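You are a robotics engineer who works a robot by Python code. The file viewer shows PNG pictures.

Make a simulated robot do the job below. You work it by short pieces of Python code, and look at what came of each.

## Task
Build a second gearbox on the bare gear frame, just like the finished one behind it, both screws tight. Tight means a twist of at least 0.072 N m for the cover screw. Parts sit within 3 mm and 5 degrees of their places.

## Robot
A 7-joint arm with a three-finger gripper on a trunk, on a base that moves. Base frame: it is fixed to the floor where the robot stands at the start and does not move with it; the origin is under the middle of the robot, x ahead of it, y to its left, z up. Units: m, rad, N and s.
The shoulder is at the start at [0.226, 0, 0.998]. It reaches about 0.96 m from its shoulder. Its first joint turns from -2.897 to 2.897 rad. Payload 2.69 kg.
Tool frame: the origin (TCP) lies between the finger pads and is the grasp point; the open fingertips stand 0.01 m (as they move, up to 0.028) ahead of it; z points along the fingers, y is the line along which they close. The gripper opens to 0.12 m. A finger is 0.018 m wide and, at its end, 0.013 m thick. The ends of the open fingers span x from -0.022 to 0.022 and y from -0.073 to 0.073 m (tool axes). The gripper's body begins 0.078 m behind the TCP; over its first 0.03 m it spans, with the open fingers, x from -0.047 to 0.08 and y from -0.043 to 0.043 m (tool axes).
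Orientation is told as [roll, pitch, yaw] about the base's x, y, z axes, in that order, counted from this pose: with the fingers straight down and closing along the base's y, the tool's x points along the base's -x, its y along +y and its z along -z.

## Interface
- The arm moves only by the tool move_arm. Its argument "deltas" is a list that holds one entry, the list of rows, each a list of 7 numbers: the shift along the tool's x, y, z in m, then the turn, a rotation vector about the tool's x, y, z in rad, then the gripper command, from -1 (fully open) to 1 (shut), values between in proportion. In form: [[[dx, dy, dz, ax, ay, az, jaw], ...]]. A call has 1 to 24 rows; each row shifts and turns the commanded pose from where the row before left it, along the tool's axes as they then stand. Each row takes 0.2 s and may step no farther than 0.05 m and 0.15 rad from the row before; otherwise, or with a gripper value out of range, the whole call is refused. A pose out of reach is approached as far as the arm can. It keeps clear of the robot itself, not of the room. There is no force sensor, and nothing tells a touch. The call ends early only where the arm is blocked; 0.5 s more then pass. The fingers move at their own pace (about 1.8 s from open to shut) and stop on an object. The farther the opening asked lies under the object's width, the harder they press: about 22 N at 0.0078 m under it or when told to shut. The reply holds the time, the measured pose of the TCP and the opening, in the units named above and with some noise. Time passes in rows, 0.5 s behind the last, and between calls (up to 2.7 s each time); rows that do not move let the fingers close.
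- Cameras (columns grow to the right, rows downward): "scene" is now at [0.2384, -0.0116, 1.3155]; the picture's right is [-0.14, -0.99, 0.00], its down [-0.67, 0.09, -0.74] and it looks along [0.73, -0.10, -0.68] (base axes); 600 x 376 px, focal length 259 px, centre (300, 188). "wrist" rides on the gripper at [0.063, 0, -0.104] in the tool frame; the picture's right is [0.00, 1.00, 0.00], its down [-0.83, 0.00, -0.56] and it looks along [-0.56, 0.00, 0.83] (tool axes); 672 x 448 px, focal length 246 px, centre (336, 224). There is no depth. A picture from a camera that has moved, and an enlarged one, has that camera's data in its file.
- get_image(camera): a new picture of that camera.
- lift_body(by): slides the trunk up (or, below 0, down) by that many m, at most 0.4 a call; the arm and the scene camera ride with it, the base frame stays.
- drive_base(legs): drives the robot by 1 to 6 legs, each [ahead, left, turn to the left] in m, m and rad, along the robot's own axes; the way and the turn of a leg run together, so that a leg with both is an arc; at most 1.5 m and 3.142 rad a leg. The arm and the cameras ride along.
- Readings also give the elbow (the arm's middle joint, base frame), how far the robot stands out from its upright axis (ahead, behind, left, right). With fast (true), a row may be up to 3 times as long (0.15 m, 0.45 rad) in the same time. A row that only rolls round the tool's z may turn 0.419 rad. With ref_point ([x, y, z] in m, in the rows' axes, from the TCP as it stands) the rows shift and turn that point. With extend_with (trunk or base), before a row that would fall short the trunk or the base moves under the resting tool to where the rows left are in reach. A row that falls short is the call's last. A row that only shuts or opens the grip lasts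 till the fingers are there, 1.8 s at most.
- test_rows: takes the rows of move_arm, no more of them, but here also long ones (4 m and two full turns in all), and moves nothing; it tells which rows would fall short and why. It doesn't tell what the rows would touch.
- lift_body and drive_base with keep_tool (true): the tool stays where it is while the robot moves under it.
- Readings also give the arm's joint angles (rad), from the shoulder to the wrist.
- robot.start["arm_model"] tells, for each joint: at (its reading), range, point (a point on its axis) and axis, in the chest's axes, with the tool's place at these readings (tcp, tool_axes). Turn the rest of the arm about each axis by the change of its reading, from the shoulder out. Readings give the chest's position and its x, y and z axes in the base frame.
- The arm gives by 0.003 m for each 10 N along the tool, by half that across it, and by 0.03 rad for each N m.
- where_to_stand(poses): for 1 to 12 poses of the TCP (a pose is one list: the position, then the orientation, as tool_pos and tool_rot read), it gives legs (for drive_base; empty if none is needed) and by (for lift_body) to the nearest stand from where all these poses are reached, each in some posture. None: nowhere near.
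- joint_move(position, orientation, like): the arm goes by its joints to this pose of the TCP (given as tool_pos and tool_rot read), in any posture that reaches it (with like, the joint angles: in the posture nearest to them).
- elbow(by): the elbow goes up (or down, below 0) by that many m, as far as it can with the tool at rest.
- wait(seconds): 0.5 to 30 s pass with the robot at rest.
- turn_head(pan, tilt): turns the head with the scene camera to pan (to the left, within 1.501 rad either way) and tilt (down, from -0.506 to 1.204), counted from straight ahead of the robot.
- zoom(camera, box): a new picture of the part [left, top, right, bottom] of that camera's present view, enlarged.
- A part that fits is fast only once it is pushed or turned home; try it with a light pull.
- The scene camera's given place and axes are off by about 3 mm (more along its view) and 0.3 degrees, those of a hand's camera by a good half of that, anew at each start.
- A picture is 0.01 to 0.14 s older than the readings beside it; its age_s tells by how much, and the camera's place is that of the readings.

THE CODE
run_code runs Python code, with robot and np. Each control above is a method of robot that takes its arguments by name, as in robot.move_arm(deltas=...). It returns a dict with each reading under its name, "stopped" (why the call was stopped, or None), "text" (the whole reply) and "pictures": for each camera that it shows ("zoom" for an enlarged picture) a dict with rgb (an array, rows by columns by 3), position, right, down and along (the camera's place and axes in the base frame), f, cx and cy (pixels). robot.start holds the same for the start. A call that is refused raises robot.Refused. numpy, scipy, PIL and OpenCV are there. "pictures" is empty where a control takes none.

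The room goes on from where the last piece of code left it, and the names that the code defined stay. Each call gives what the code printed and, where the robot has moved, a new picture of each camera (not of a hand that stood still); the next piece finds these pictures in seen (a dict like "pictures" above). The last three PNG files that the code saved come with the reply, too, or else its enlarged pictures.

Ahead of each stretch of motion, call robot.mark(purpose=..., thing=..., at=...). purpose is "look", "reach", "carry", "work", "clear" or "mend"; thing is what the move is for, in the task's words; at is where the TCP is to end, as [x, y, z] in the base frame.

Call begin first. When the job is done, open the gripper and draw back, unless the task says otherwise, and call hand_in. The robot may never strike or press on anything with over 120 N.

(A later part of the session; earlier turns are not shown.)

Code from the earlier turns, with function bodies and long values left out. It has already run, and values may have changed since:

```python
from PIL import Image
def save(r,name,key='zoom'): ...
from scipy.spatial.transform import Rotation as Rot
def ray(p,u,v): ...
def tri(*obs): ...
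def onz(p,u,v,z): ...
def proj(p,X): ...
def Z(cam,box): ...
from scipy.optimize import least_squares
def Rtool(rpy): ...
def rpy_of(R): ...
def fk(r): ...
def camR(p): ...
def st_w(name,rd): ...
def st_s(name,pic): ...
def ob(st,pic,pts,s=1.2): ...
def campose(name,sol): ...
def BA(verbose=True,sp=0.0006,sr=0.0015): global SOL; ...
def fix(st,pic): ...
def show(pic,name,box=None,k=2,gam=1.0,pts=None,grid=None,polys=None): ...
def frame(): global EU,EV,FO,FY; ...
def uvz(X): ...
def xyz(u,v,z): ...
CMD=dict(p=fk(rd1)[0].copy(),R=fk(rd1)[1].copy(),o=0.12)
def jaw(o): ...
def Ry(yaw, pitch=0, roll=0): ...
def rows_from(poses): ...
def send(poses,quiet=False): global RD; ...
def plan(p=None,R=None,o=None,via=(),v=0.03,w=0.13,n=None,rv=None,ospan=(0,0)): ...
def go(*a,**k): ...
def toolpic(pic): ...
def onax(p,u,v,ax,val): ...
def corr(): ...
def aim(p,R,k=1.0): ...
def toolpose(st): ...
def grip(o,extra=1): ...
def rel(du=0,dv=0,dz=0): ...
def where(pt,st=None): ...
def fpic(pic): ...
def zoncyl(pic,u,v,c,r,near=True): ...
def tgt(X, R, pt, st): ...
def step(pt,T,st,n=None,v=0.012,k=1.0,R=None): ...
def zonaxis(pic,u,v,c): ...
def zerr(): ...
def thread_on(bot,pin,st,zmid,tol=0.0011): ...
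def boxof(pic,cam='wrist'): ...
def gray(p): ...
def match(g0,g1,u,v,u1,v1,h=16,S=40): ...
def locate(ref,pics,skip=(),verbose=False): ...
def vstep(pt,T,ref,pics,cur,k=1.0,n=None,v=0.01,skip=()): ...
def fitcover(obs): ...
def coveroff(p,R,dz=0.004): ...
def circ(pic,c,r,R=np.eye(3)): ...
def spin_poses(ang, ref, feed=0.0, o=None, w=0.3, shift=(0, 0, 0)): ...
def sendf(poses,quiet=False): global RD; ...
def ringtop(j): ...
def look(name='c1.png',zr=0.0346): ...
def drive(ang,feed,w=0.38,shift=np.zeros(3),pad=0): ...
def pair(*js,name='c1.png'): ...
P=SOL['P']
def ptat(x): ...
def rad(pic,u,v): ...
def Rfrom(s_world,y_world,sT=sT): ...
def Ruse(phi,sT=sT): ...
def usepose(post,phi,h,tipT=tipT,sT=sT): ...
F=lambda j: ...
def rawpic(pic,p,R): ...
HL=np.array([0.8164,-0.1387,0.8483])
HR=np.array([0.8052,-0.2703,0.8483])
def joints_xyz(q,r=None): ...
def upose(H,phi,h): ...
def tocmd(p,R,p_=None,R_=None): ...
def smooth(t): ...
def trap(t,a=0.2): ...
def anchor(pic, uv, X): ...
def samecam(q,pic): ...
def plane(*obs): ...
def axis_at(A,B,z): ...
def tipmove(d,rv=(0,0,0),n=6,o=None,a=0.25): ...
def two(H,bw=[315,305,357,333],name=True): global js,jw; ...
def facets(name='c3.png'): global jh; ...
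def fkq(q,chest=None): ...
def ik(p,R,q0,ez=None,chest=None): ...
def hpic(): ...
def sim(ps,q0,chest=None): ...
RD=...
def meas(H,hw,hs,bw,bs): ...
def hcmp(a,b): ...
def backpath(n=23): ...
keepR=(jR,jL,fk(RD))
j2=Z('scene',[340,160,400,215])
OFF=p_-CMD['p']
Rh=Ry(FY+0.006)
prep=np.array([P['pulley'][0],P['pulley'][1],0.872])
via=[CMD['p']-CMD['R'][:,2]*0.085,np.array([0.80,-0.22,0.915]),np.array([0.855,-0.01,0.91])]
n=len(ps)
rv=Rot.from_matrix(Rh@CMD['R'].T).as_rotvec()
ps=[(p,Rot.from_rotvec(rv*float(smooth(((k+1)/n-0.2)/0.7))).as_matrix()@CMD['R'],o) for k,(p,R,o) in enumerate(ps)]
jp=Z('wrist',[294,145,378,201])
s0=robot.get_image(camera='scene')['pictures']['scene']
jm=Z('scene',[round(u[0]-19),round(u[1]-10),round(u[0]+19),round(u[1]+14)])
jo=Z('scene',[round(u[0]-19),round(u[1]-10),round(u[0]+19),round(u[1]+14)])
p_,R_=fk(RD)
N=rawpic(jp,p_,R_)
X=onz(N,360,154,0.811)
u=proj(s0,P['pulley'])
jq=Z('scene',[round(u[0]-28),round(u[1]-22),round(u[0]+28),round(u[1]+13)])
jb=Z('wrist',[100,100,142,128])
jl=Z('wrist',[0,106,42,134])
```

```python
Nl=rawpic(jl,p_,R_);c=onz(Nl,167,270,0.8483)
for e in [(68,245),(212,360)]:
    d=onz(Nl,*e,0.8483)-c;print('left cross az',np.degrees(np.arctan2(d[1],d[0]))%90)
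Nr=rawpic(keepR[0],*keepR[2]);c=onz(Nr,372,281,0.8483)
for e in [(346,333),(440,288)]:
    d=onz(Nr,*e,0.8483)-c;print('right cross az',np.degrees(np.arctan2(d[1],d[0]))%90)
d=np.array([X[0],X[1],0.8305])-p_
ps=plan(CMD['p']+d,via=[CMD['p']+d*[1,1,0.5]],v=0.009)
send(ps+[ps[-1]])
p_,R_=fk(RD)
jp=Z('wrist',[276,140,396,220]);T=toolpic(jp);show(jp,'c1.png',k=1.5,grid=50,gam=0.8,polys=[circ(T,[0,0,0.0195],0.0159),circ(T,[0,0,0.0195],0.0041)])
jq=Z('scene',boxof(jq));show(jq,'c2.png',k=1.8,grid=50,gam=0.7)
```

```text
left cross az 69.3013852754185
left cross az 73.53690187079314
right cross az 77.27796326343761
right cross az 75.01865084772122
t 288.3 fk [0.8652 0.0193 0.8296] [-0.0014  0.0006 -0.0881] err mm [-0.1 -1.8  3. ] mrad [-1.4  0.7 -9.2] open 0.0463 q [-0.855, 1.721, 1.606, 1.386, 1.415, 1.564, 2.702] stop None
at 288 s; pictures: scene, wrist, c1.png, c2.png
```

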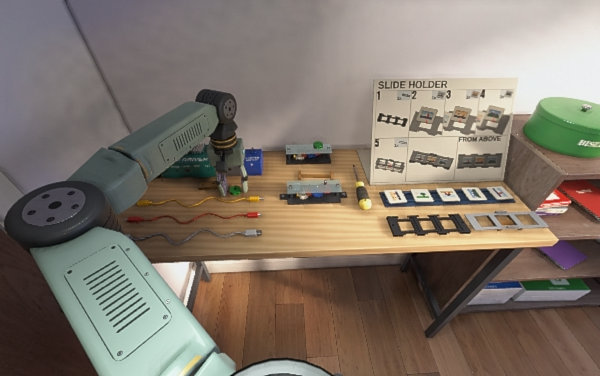

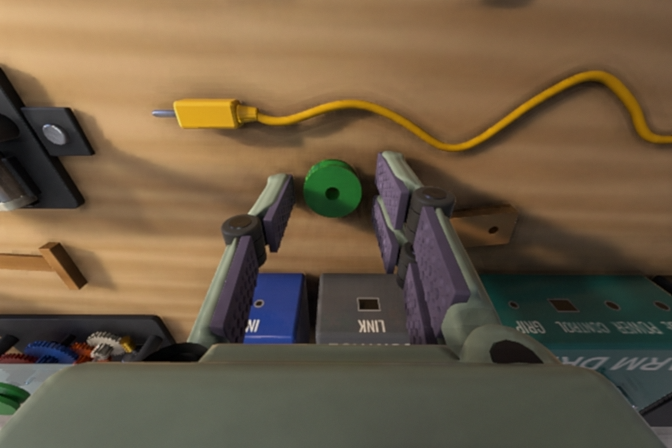

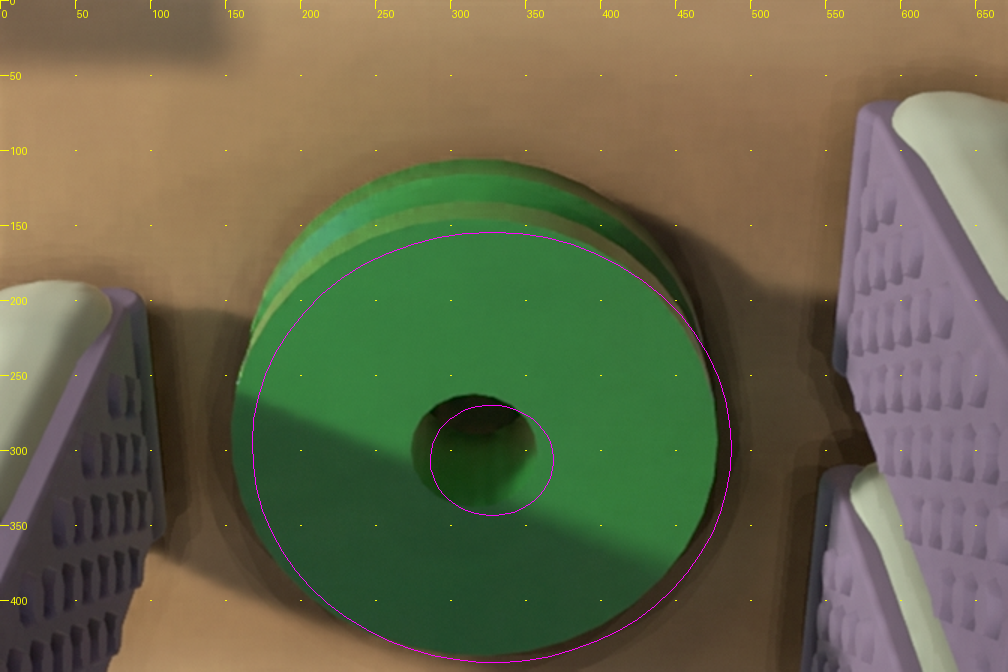

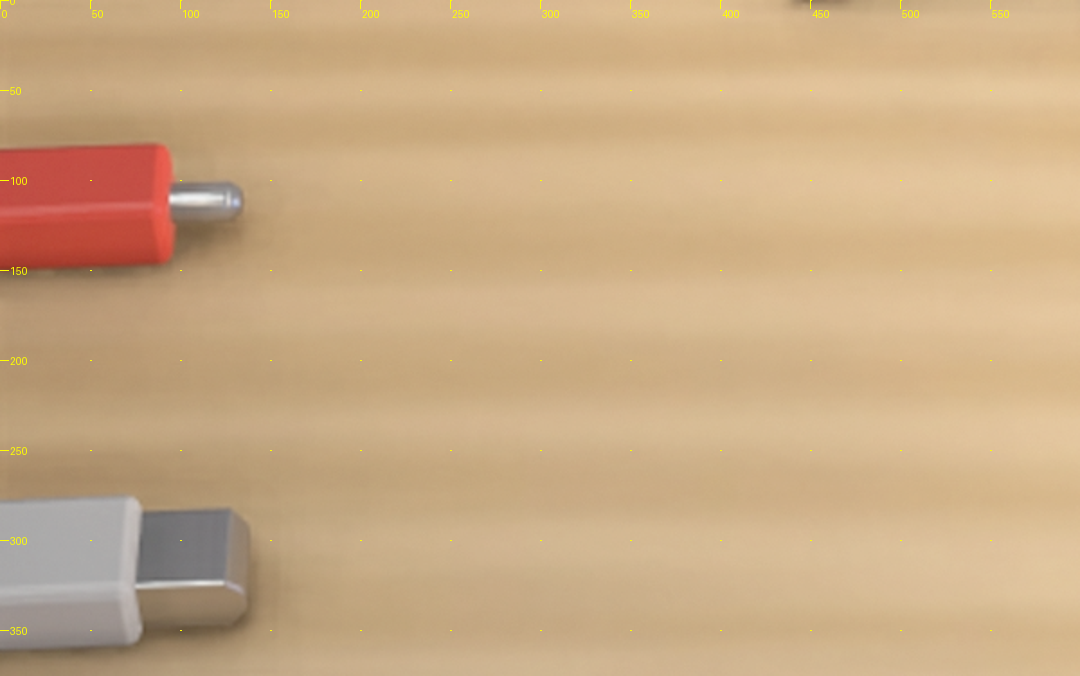

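```python
grip(0.020,2)
jp=Z('wrist',[276,140,396,220]);T=toolpic(jp);show(jp,'c1.png',k=1.5,grid=50,gam=0.8,polys=[circ(T,[0,0,0.0195],0.0159),circ(T,[0,0,0.0195],0.0041)])
u=proj(s0,P['pulley']);bq=[round(u[0]-28),round(u[1]-22),round(u[0]+28),round(u[1]+13)];jq=Z('scene',bq);show(jq,'c2.png',k=1.8,grid=50,gam=0.7)
```

```text
t 289.3 fk [0.8656 0.02   0.8297] [-0.0015  0.0003 -0.0862] err mm [ 0.3 -1.2  3.1] mrad [-1.5  0.5 -7.2] open 0.0313 q [-0.855, 1.721, 1.606, 1.384, 1.415, 1.564, 2.702] stop None
at 289 s; pictures: scene, wrist, c1.png, c2.png
```

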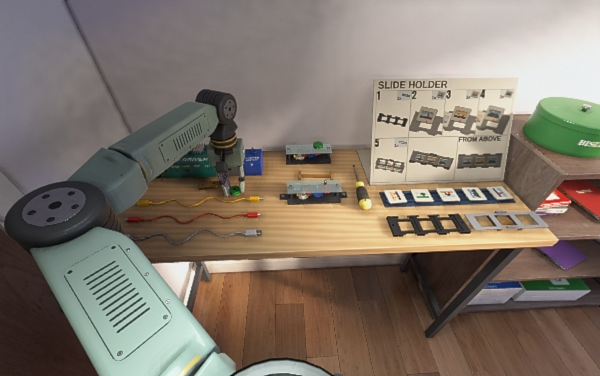

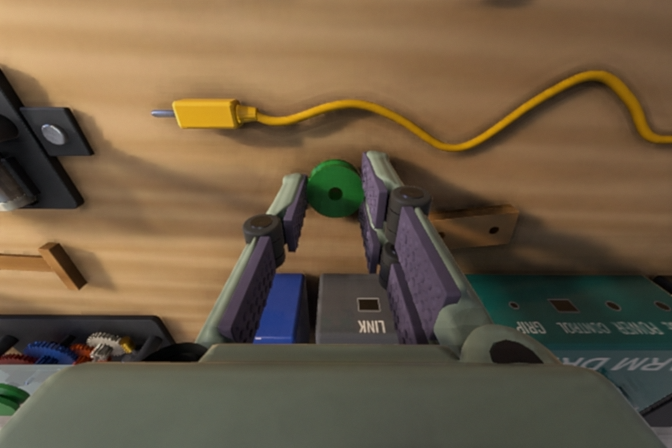

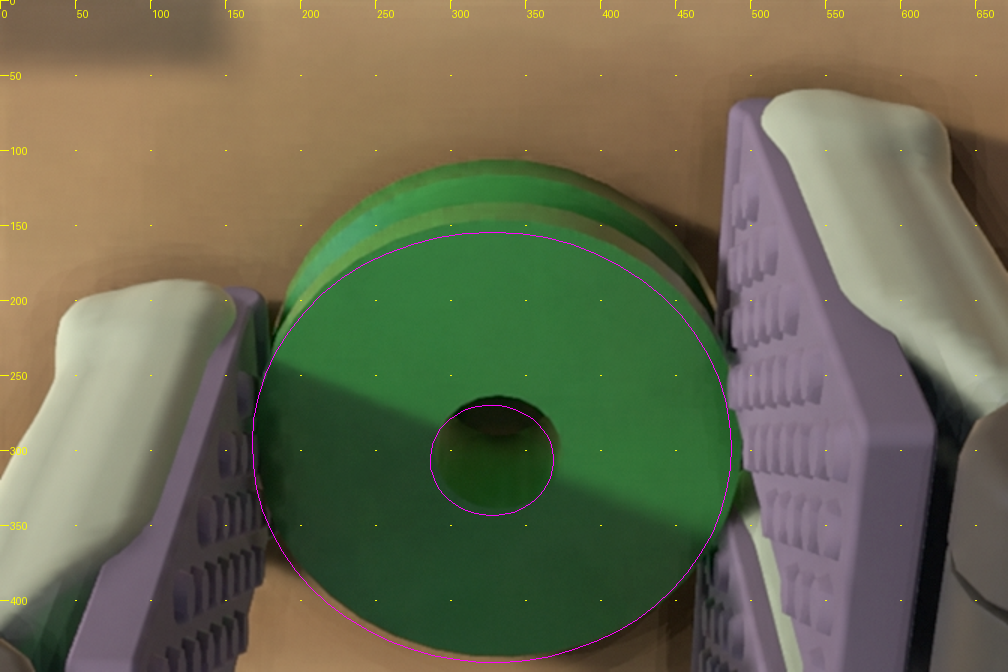

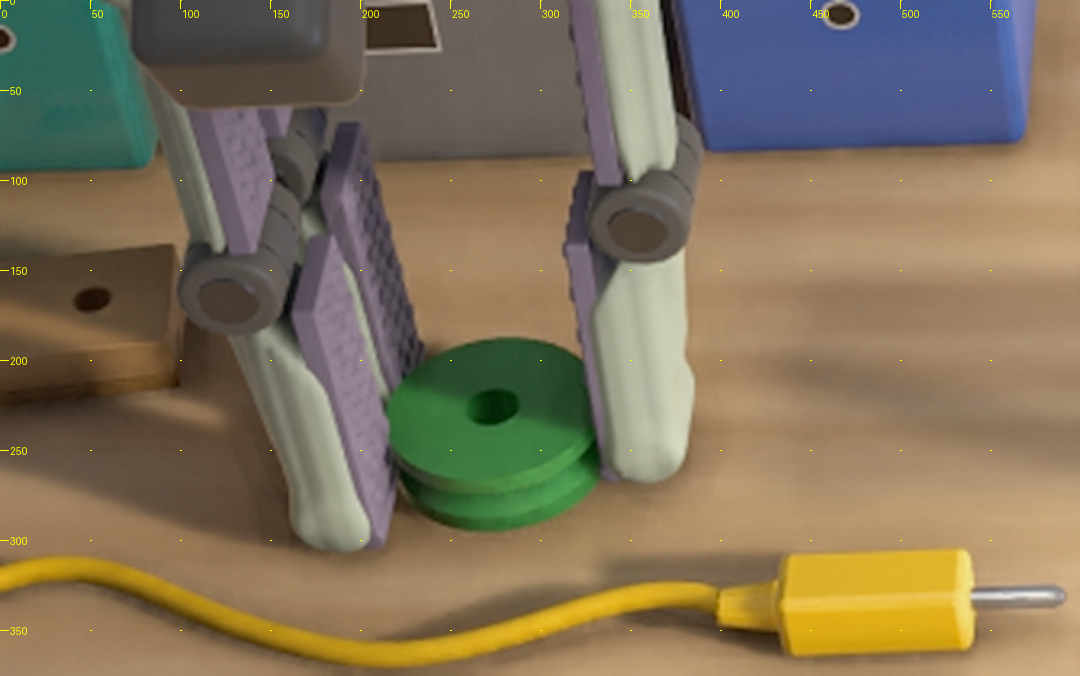

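```python
p_,R_=fk(RD);T=toolpic(jp)
zt=p_[2]-0.811
hT=onz(T,331,300,zt);print('hole top in tool',hT)
xe=onz(T,329,145,zt);print('near rim',xe,'bottom z_tool',onax(T,330,106,0,xe[0]))
So,sh=anchor(jo,(468,205),HR);print(sh,'shaft by scene',onz(So,275,158,0.8552),P['shaft'],'pin3',onz(So,152,243,P['pin3'][2]),P['pin3'])
OFF=p_-CMD['p'];Rq=Rot.from_rotvec([0,0,np.radians(25)]).as_matrix()@CMD['R']
SH=np.array([*P['shaft'][:2],0.8552])
pE=SH+[0,0,0.0105+0.012]-Rq@hT-OFF
ps=plan(pE,Rq,via=[CMD['p']+[0,0,0.06],np.array([0.845,-0.07,0.908]),pE+[0.004,0.03,0.012]],v=0.032)
for p,R,o in ps: print((p+OFF+R[:,2]*0.029).round(3),end=' ')
tr=robot.test_rows(deltas=[rows_from(ps)])['text'];print(tr)
robot.mark(purpose='carry',thing='green pulley',at=list(map(float,SH+[0,0,0.002]-Rq@hT)))
send(ps+[ps[-1]]*2)
p_,R_=fk(RD);w=robot.get_image(camera='wrist')['pictures']['wrist'];N=rawpic(w,p_,R_)
show(w,'c1.png',box=[200,60,620,340],k=2.6,grid=50,pts=[proj(N,x) for x in (HR,HL,P['boltR'],P['pin1'],P['pin2'],P['pin3'])])
s0=robot.get_image(camera='scene')['pictures']['scene'];u=proj(s0,SH);bo=[round(u[0]-19),round(u[1]-14),round(u[0]+19),round(u[1]+10)];jo2=Z('scene',bo);show(jo2,'c2.png',k=1.8,grid=50,gam=0.7)
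```

```text
hole top in tool [0.0013 0.0003 0.0187]
near rim [0.0172 0.0001 0.0187] bottom z_tool [0.0172 0.0001 0.0293]
[-0.0016 -0.0056  0.0004] shaft by scene [ 0.8147 -0.237   0.8552] [ 0.8155 -0.2365  0.8547] pin3 [ 0.8066 -0.2137  0.8452] [ 0.8068 -0.2131  0.8452]
[0.866 0.02  0.806] [0.866 0.02  0.824] [0.864 0.014 0.851] [ 0.859 -0.011  0.867] [ 0.852 -0.039  0.874] [ 0.846 -0.069  0.878] [ 0.841 -0.098  0.88 ] [ 0.835 -0.128  0.881] [ 0.83  -0.158  0.88 ] [ 0.824 -0.187  0.879] [ 0.82  -0.215  0.875] [ 0.818 -0.231  0.87 ] [ 0.817 -0.236  0.867] every row is in reach
t 292.4 fk [ 0.8156 -0.2339  0.8968] [0.0022 0.0046 0.3516] err mm [-0.8  1.3  3.5] mrad [ 0.5  5.1 -5.7] open 0.0313 q [-0.478, 1.874, 1.564, 1.485, 1.265, 1.606, 1.777] stop None
at 292 s; pictures: scene, wrist, c1.png, c2.png
```

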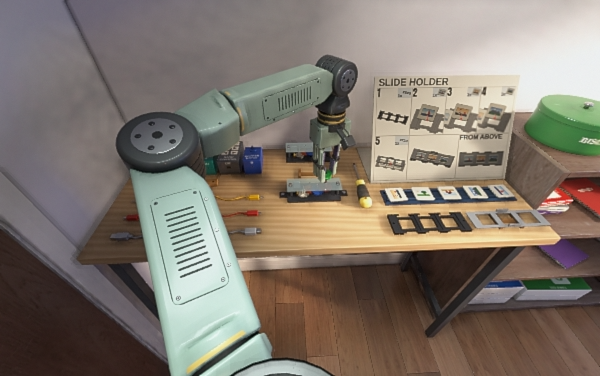

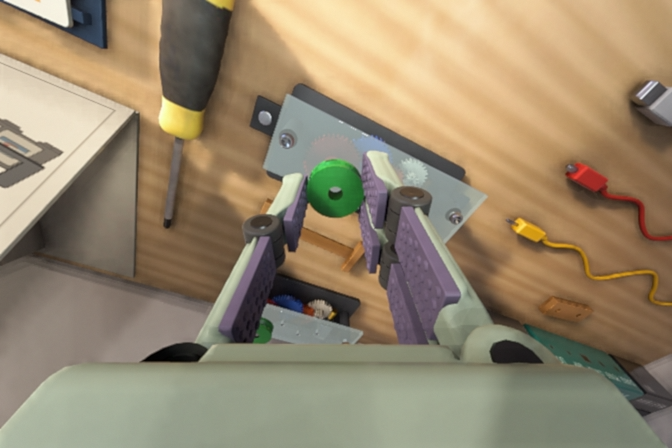

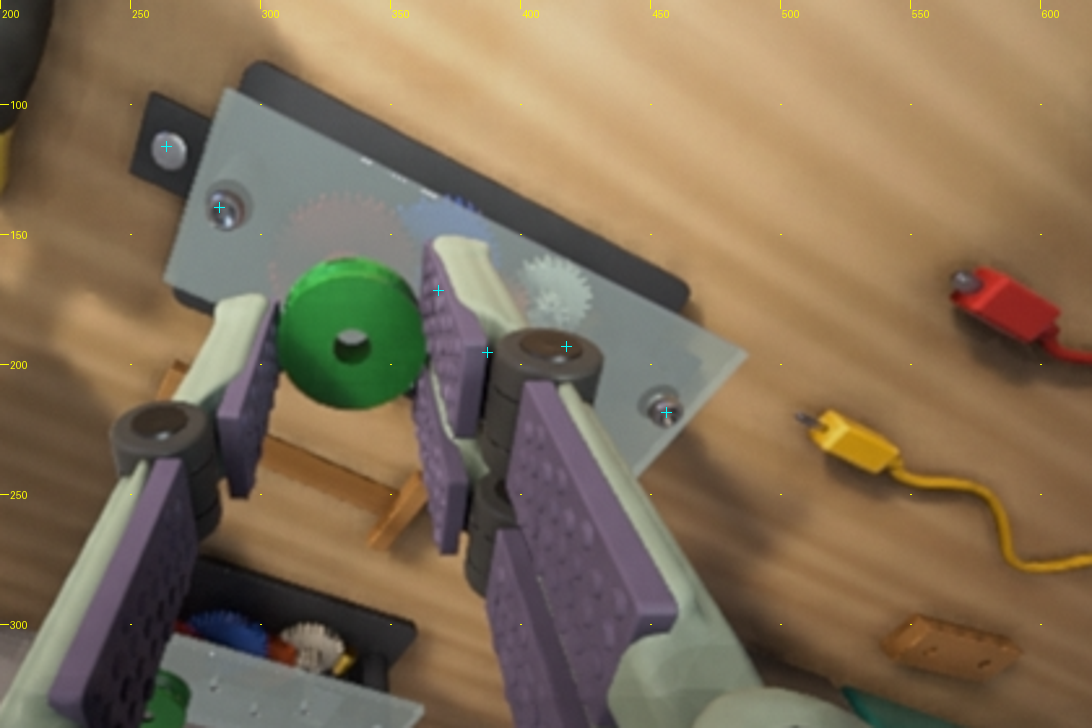

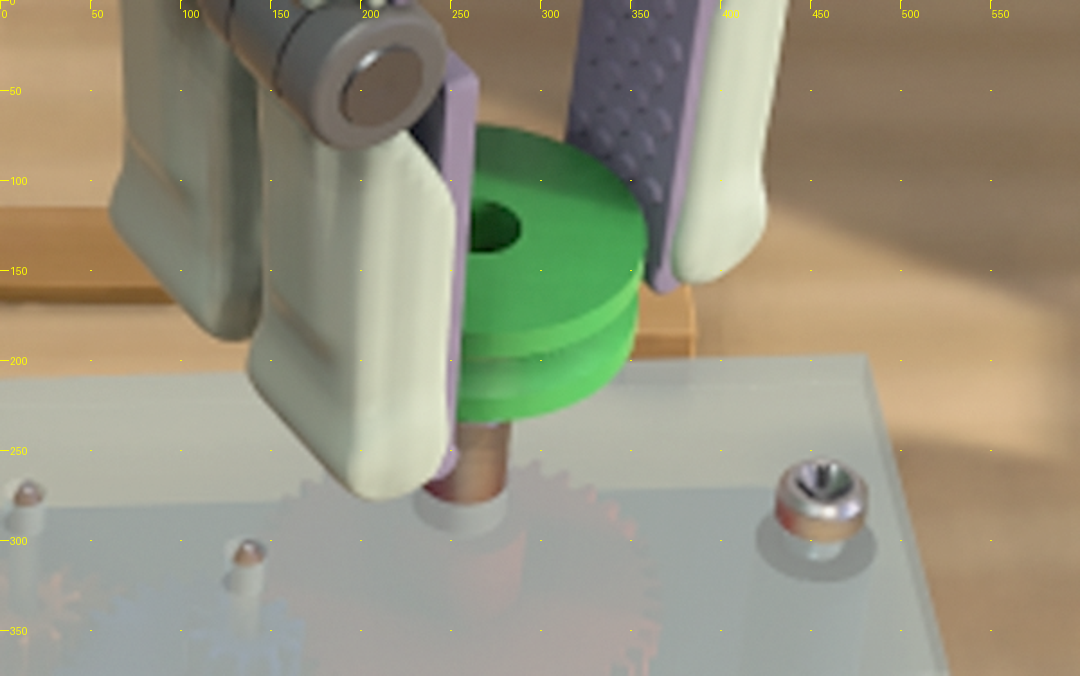

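```python
def zat(X,N):
    u=proj(N,X);return Z('wrist',[round(u[0]-21),round(u[1]-14),round(u[0]+21),round(u[1]+14)])
za,zb,zc=zat(HR,N),zat(HL,N),zat(P['boltR'],N);jp2=Z('wrist',[314,179,356,207])
show(za,'c1.png',k=1.2,grid=50,gam=0.8,pts=[proj(rawpic(za,p_,R_),HR),proj(rawpic(za,p_,R_),P['postR'])])
show(zb,'c2.png',k=1.2,grid=50,gam=0.8,pts=[proj(rawpic(zb,p_,R_),HL),proj(rawpic(zb,p_,R_),P['postL'])])
T=toolpic(jp2);show(jp2,'c3.png',k=1.2,grid=50,gam=0.6,polys=[circ(T,hT,0.0041)])
```

```text
at 292 s; pictures: c1.png, c2.png, c3.png
```

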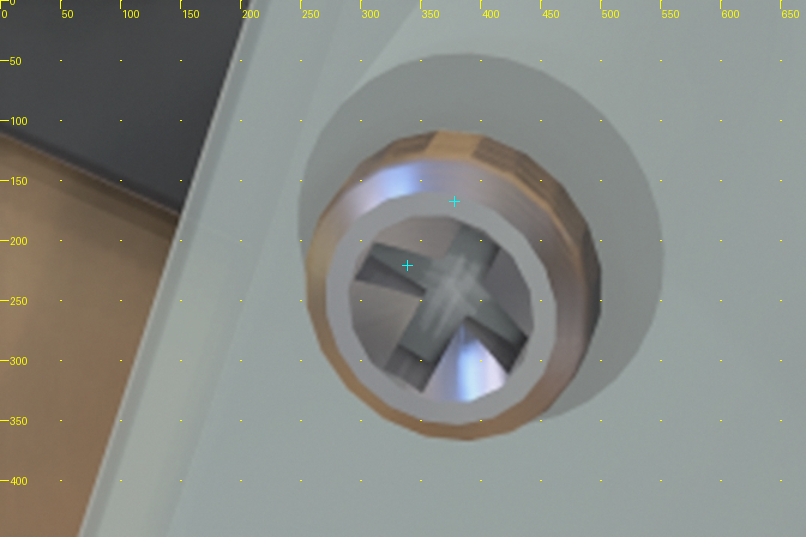

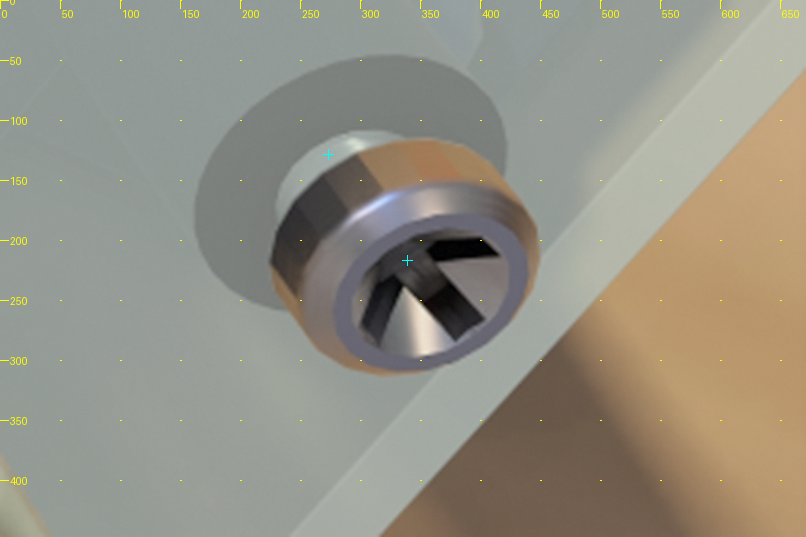

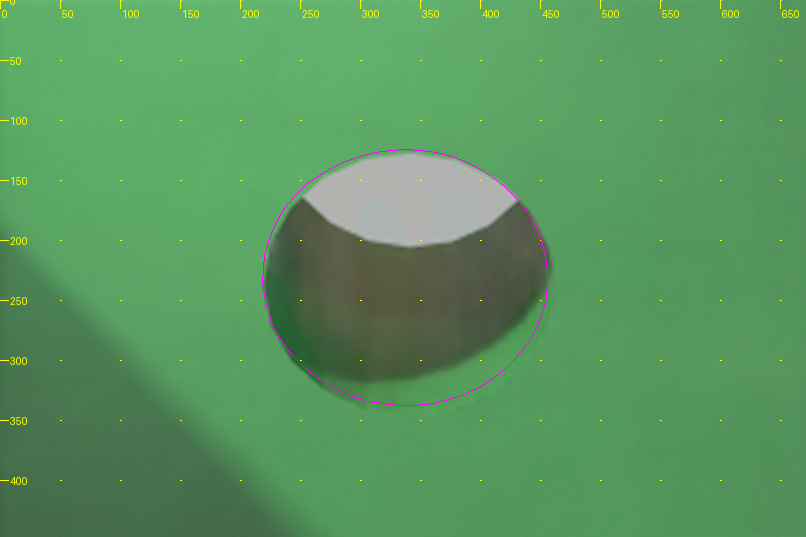

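```python
def pnp(obs,sp=0.002,sr=0.003):
    p0,R0_=fk(RD)
    def f(x):
        R=Rot.from_rotvec(x[3:]).as_matrix()@R0_
        return np.r_[np.concatenate([(proj(rawpic(j,p0+x[:3],R),X)-uv)/s for j,X,uv,s in obs]),x[:3]/sp,x[3:]/sr]
    s=least_squares(f,np.zeros(6),x_scale=.001);print('pnp',(s.x*1000).round(2),s.fun[:-6].round(1))
    return p0+s.x[:3],Rot.from_rotvec(s.x[3:]).as_matrix()@R0_
HRn=np.array([0.8052,-0.2702,0.8481]);HLn=np.array([0.8164,-0.1386,0.8481])
pt,Rt=pnp([(za,HRn,(367.5,256.5),3),(zb,HLn,(359,243),3),(za,P['postR'],(400,199),3),(zb,P['postL'],(292,153),3)])
SH=np.array([0.8154,-0.2367,0.8549])
hB=hT+[0,0,0.0106]
print('hole bottom - shaft top',(pt+Rt@hB-SH)*1000,'top',(pt+Rt@hT-SH)*1000,'axis',Rt[:,2])
So,sh=anchor(jo2,(457,268),HRn);print(sh)
top=pt+Rt@hT
show(jo2,'c1.png',k=1.8,grid=50,gam=0.7,polys=[circ(So,top,0.0041),circ(So,top,0.0159),circ(So,pt+Rt@hB,0.0159),circ(So,SH,0.004),circ(So,[*SH[:2],0.8447],0.004)],pts=[proj(So,P['pin3']),proj(So,P['pin2'])])
```

```text
pnp [-0.71 -1.21 -0.67  0.34 -0.39 -0.37] [-0.4 -0.6 -0.  -0.4  0.4  0.6  0.   0.5]
hole bottom - shaft top [-1.8857  1.5111 11.9278] top [-1.8355  1.5023 22.5277] axis [-0.0047  0.0008 -1.    ]
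[-0.0017 -0.0055  0.0003]
at 292 s; pictures: c1.png
```

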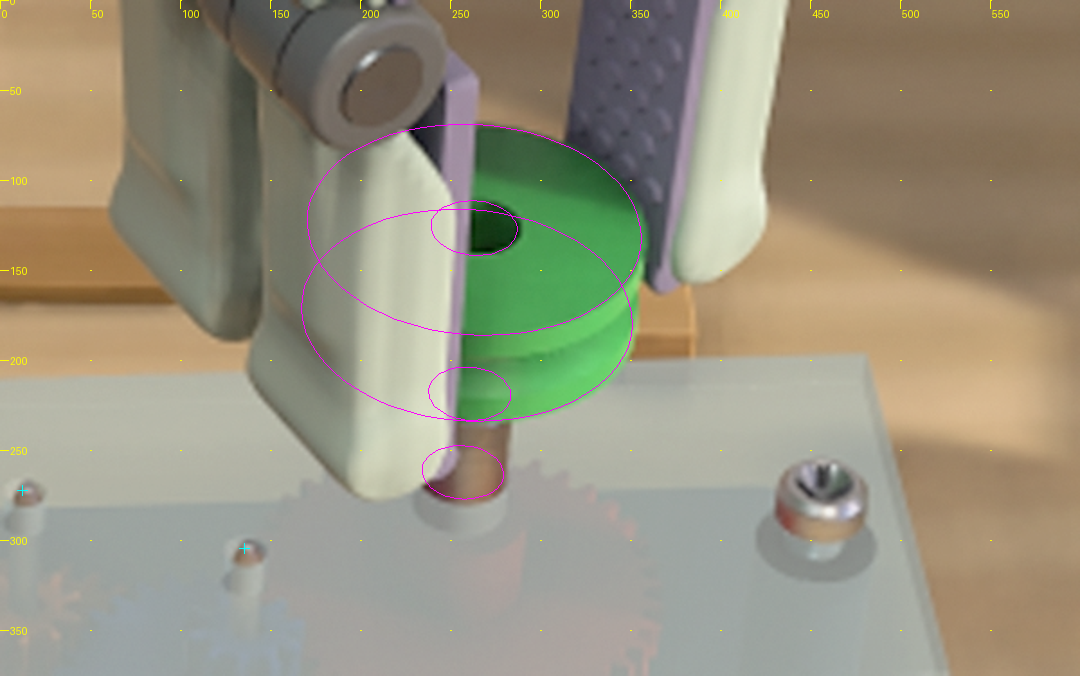

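```python
tipT=hB
ps=tipmove([0.00187,-0.00145,-0.0098],np.cross(Rt[:,2],[0,0,-1]),n=4)
send(ps+[ps[-1]]*2)
def track(prev,obs,pose):
    # re-find the landmarks by template match
    p0,R0_=fk(RD);out=[];N=rawpic(w,p0,R0_)
    news={}
    for j,X,uv,s in obs:
        key=id(j)
        if key not in news: news[key]=zat(X,N)
        n=news[key];pr=proj(rawpic(n,p0+pose,R0_),X);out.append((n,X,pr,s))
    return out
p_,R_=fk(RD);N=rawpic(w,p_,R_)
za,zb=zat(HR,N),zat(HL,N)
show(za,'c1.png',k=1.2,grid=50,gam=0.8);show(zb,'c2.png',k=1.2,grid=50,gam=0.8)
jo2=Z('scene',bo);show(jo2,'c3.png',k=1.8,grid=50,gam=0.7)
```

```text
t 293.7 fk [ 0.8164 -0.2353  0.8873] [-0.0018 -0.0055  0.3507] err mm [-1.8  1.3  3.9] mrad [ 1.1 -1.1 -6.6] open 0.0313 q [-0.48, 1.864, 1.574, 1.501, 1.283, 1.585, 1.768] stop None
at 294 s; pictures: scene, wrist, c1.png, c2.png, c3.png
```

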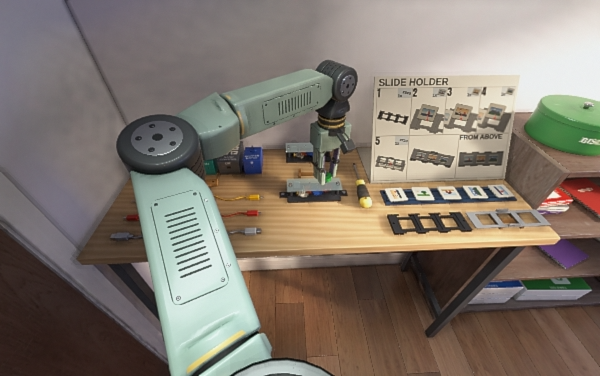

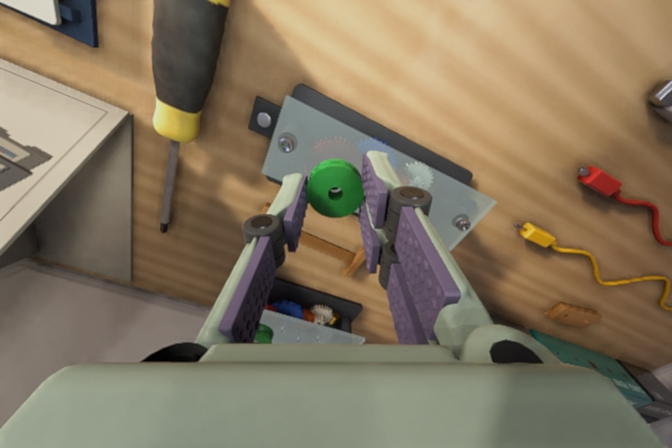

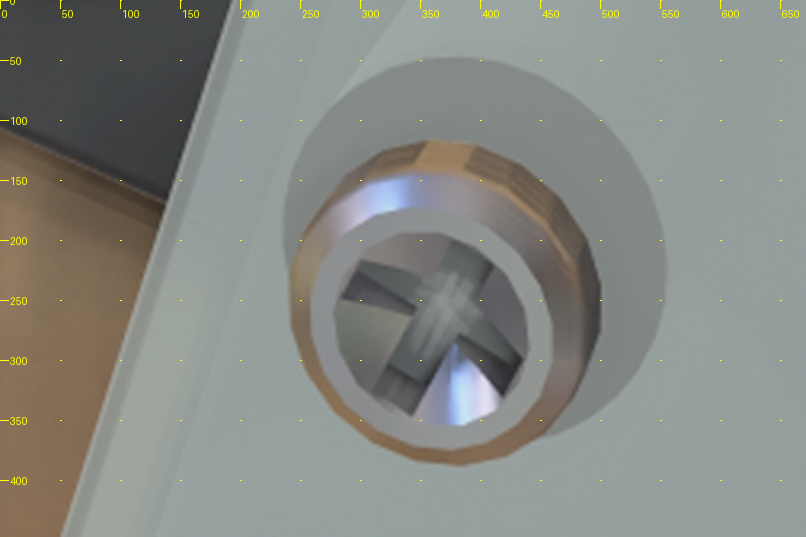

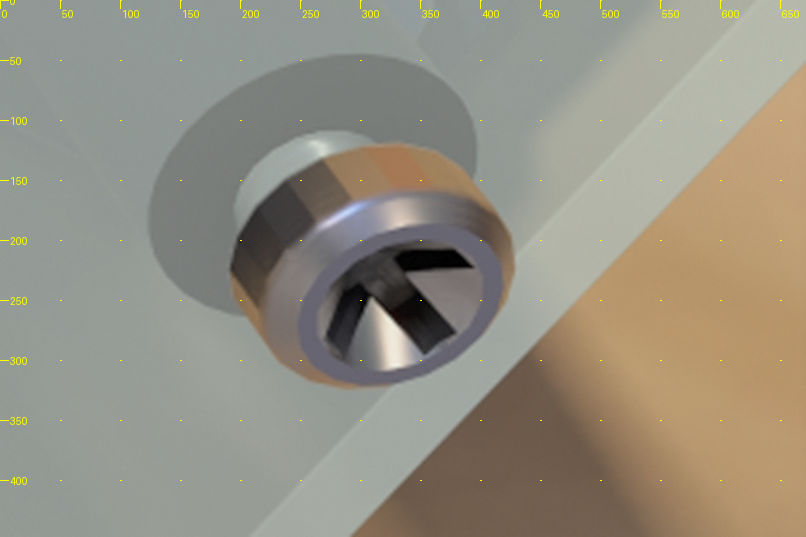

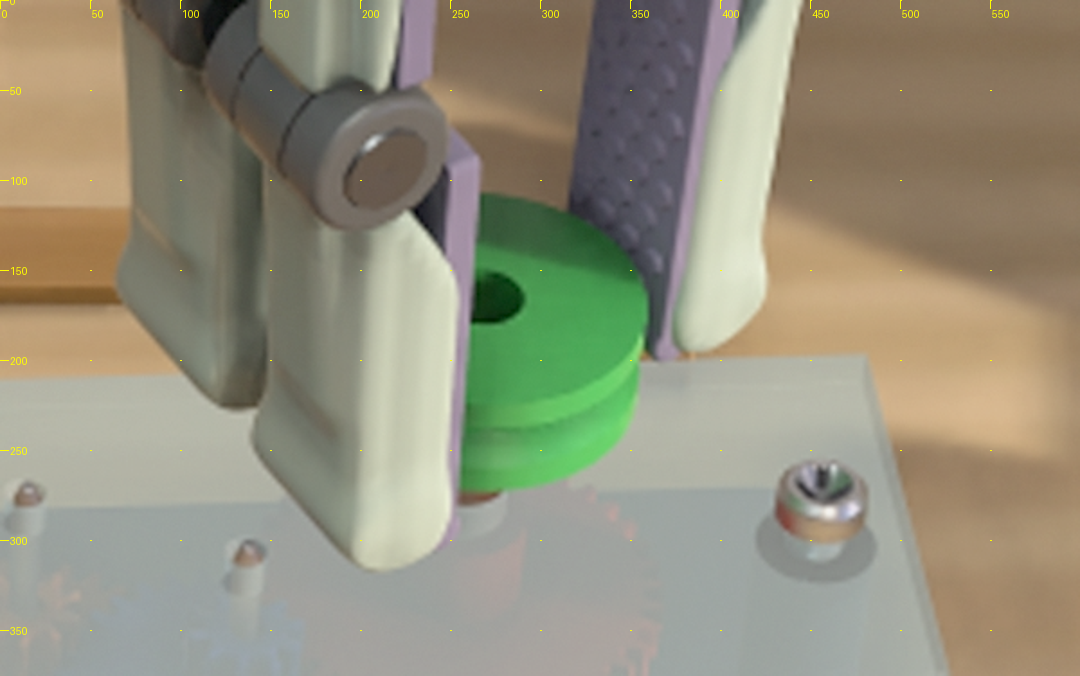

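```python
pt,Rt=pnp([(za,HRn,(359.5,274),3),(zb,HLn,(333.5,253),3),(za,P['postR'],(395.5,211),3),(zb,P['postL'],(260.5,155),3)])
print('hole bottom - shaft top',(pt+Rt@hB-SH)*1000,'axis',Rt[:,2])
jp2=Z('wrist',[314,179,356,207]);T=rawpic(jp2,pt,Rt)
show(jp2,'c1.png',k=1.5,grid=50,gam=0.6,polys=[circ(T,SH,0.004),circ(T,SH,0.0033),circ(T,pt+Rt@hB,0.0041)])
show(jp2,'c2.png',k=1.5,grid=50,gam=0.6)
```

```text
pnp [-1.23 -0.97 -0.31  0.43 -0.09 -0.71] [-0.3 -0.2 -0.  -0.3  0.3  0.1  0.   0.4]
hole bottom - shaft top [-1.3357  0.337   2.8079] axis [ 0.0059  0.0006 -1.    ]
at 294 s; pictures: c1.png, c2.png
```

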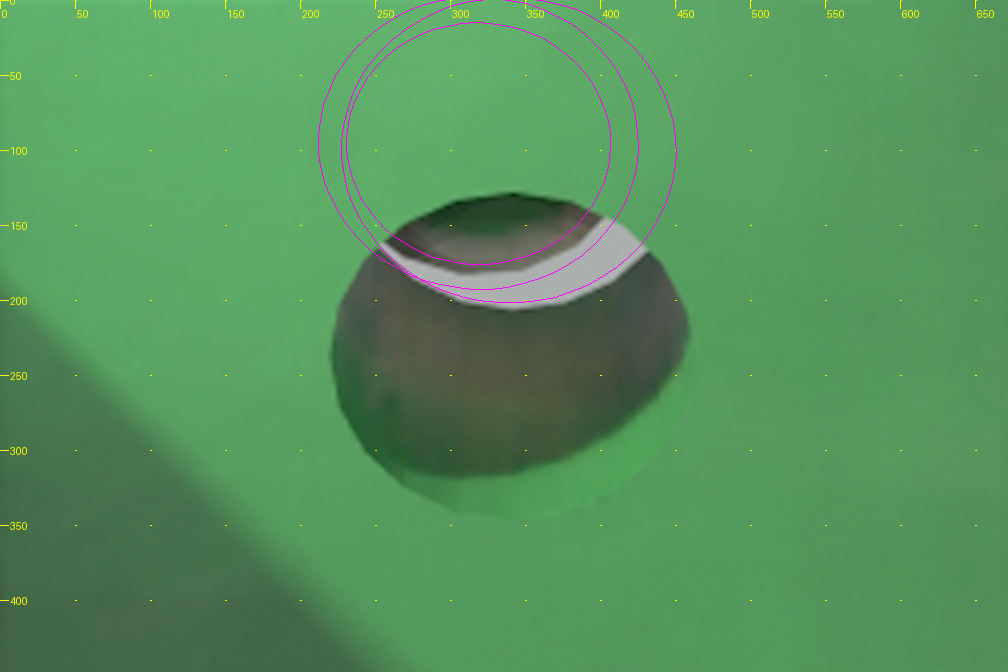

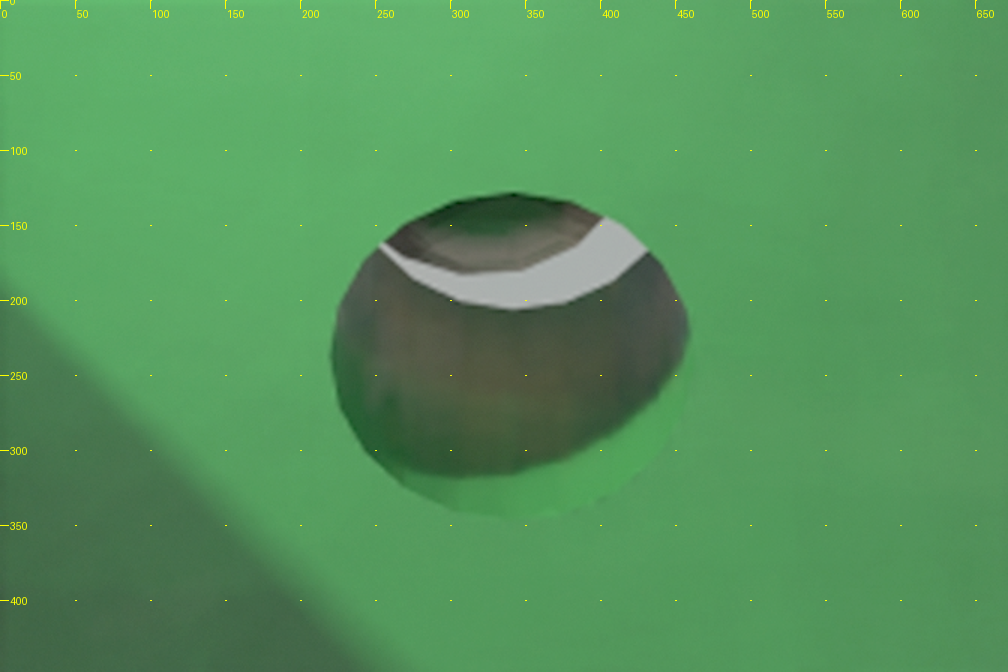

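```python
robot.mark(purpose='work',thing='green pulley',at=list(map(float,pt+[0.0013,-0.0003,-0.0115])))
c0=CMD['p'].copy();ps=[]
for l,dz in [(0.7,0.4),(1,1.2),(1,2.2),(1,3.4),(1,4.8),(1,6.2),(1,6.8),(1,6.8)]:
    ps.append((c0+np.array([0.00135*l,-0.00035*l,-dz/1000]),CMD['R'],CMD['o']))
send(ps)
def pulleylook():
    global za,zb,jp2,jo2,N,p_,R_
    p_,R_=fk(RD);N=rawpic(w,p_,R_);za,zb=zat(HR,N),zat(HL,N)
    Image.fromarray(np.hstack([(255*(j['rgb']/255.)**0.8).astype(np.uint8) for j in (za,zb)])).save('c1.png')
    jp2=Z('wrist',[293,152,377,222]);show(jp2,'c2.png',k=1.3,grid=50,gam=0.6)
    jo2=Z('scene',bo);show(jo2,'c3.png',k=1.8,grid=50,gam=0.7)
pulleylook()
```

```text
t 295.4 fk [ 0.8176 -0.2378  0.8843] [-0.0021 -0.0064  0.3482] err mm [-1.9 -0.9  7.7] mrad [ 1.1 -2.  -9.2] open 0.0313 q [-0.471, 1.859, 1.58, 1.494, 1.288, 1.581, 1.77] stop None
at 295 s; pictures: scene, wrist, c1.png, c2.png, c3.png
```

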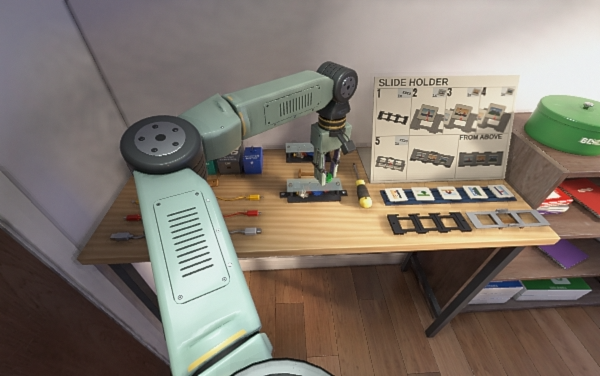

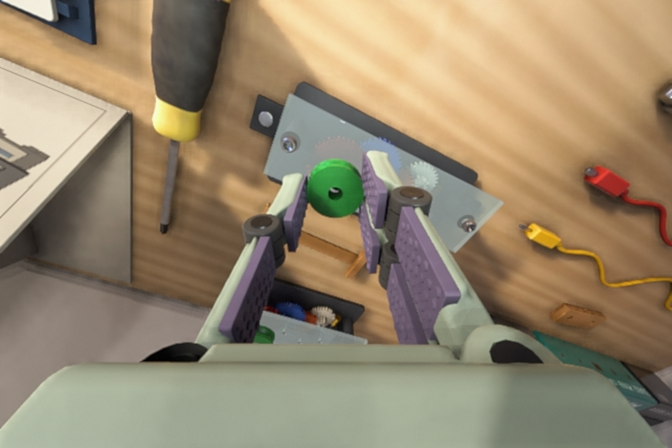

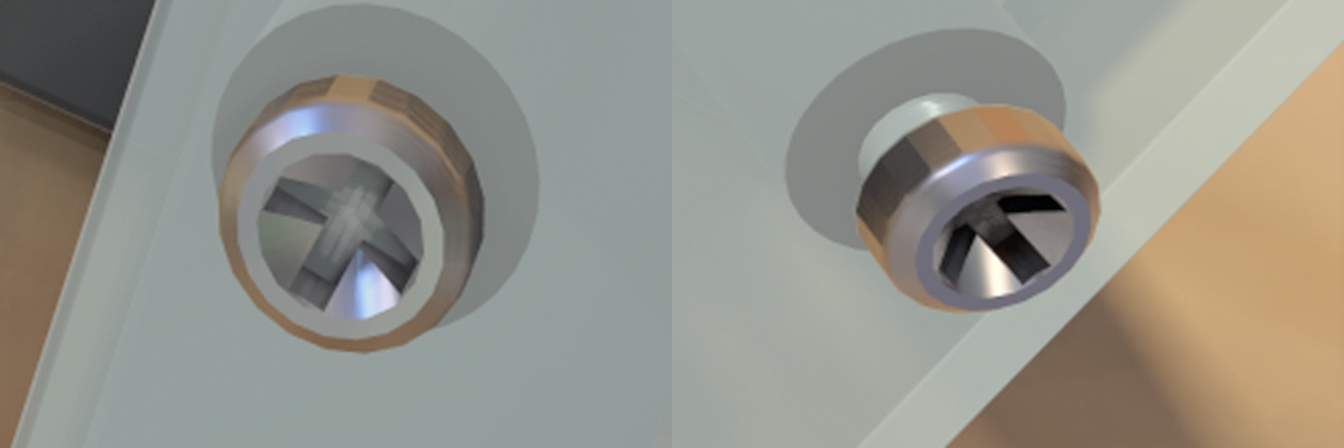

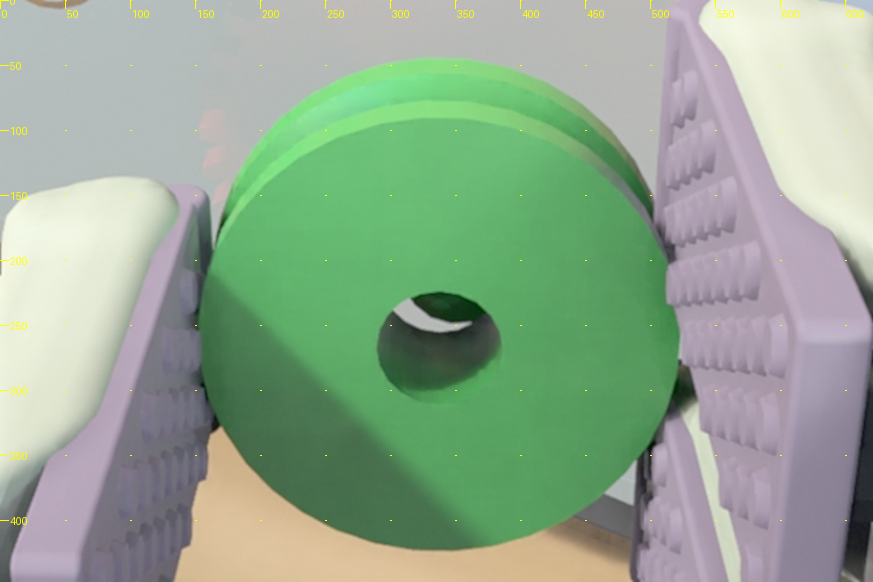

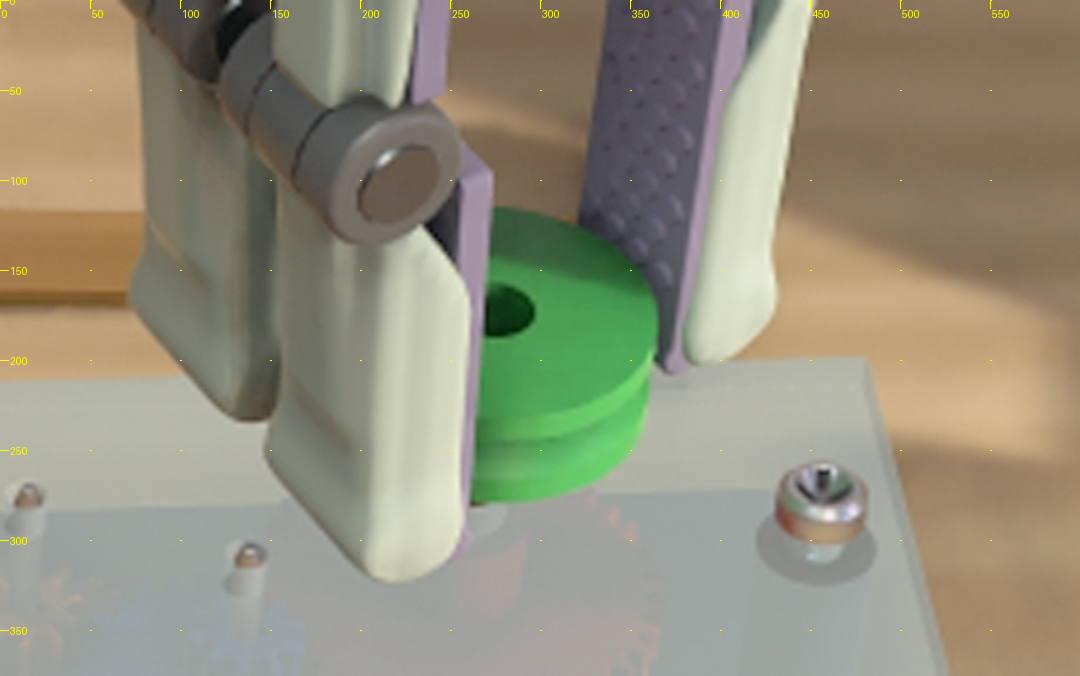

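```python
pt,Rt=pnp([(za,HRn,(341,236),3),(zb,HLn,(331,243),3),(za,P['postR'],(375.5,171),3),(zb,P['postL'],(254,139),3)])
print('hole bottom - shaft top',(pt+Rt@hB-SH)*1000,'axis',Rt[:,2])
j=Z('wrist',[314,179,356,207]);T=rawpic(j,pt,Rt)
show(j,'c1.png',k=1.5,grid=50,gam=0.6,polys=[circ(T,SH,0.004),circ(T,SH,0.0033),circ(T,pt+Rt@hB,0.0041)])
```

```text
pnp [-0.59 -0.14 -0.51 -0.18 -0.41  1.42] [-0.4 -0.2  0.1 -0.9  0.3  0.4 -0.   0.8]
hole bottom - shaft top [ 0.5539 -1.3887 -0.3732] axis [ 0.0071  0.0001 -1.    ]
at 295 s; pictures: c1.png
```

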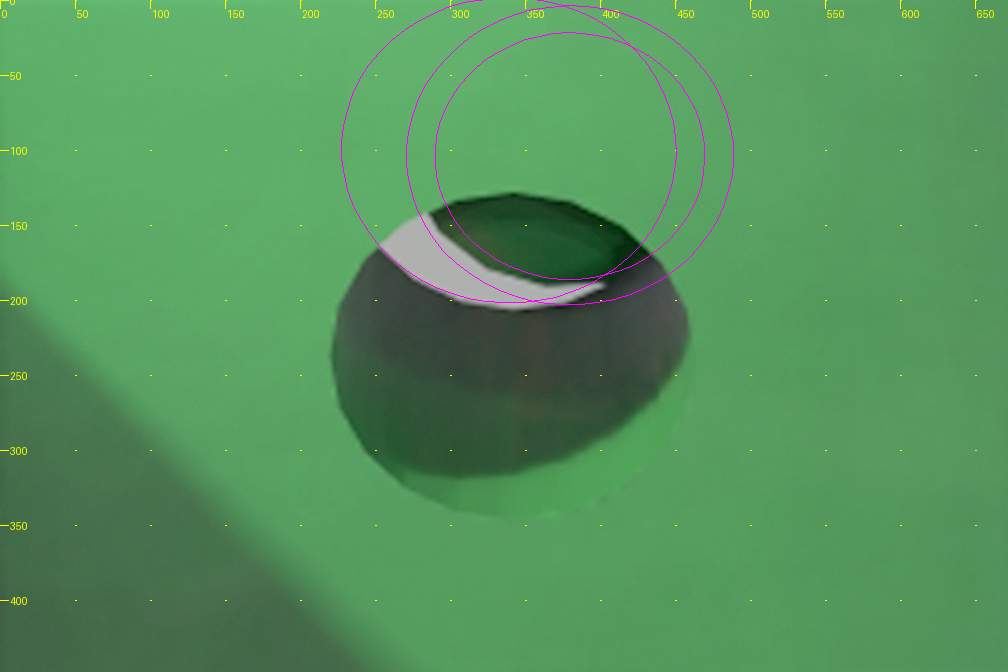

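```python
robot.mark(purpose='mend',thing='green pulley',at=list(map(float,pt+[-0.0005,0.0014,-0.003])))
c0=CMD['p'].copy();ps=[]
for l,dz in [(0,1.6),(0.4,2.8),(0.9,2.8),(1.1,2.2),(1.0,1.0),(1.0,0),(1.0,0)]:
    ps.append((c0+np.array([-0.00055*l,0.0014*l,dz/1000]),CMD['R'],CMD['o']))
send(ps);pulleylook()
```

```text
t 297.0 fk [ 0.8178 -0.2358  0.8806] [-0.0035 -0.0053  0.3488] err mm [-1.2 -0.3  4. ] mrad [-0.6 -1.5 -8.6] open 0.0313 q [-0.478, 1.854, 1.581, 1.501, 1.292, 1.576, 1.77] stop None
at 297 s; pictures: scene, wrist, c1.png, c2.png, c3.png
```

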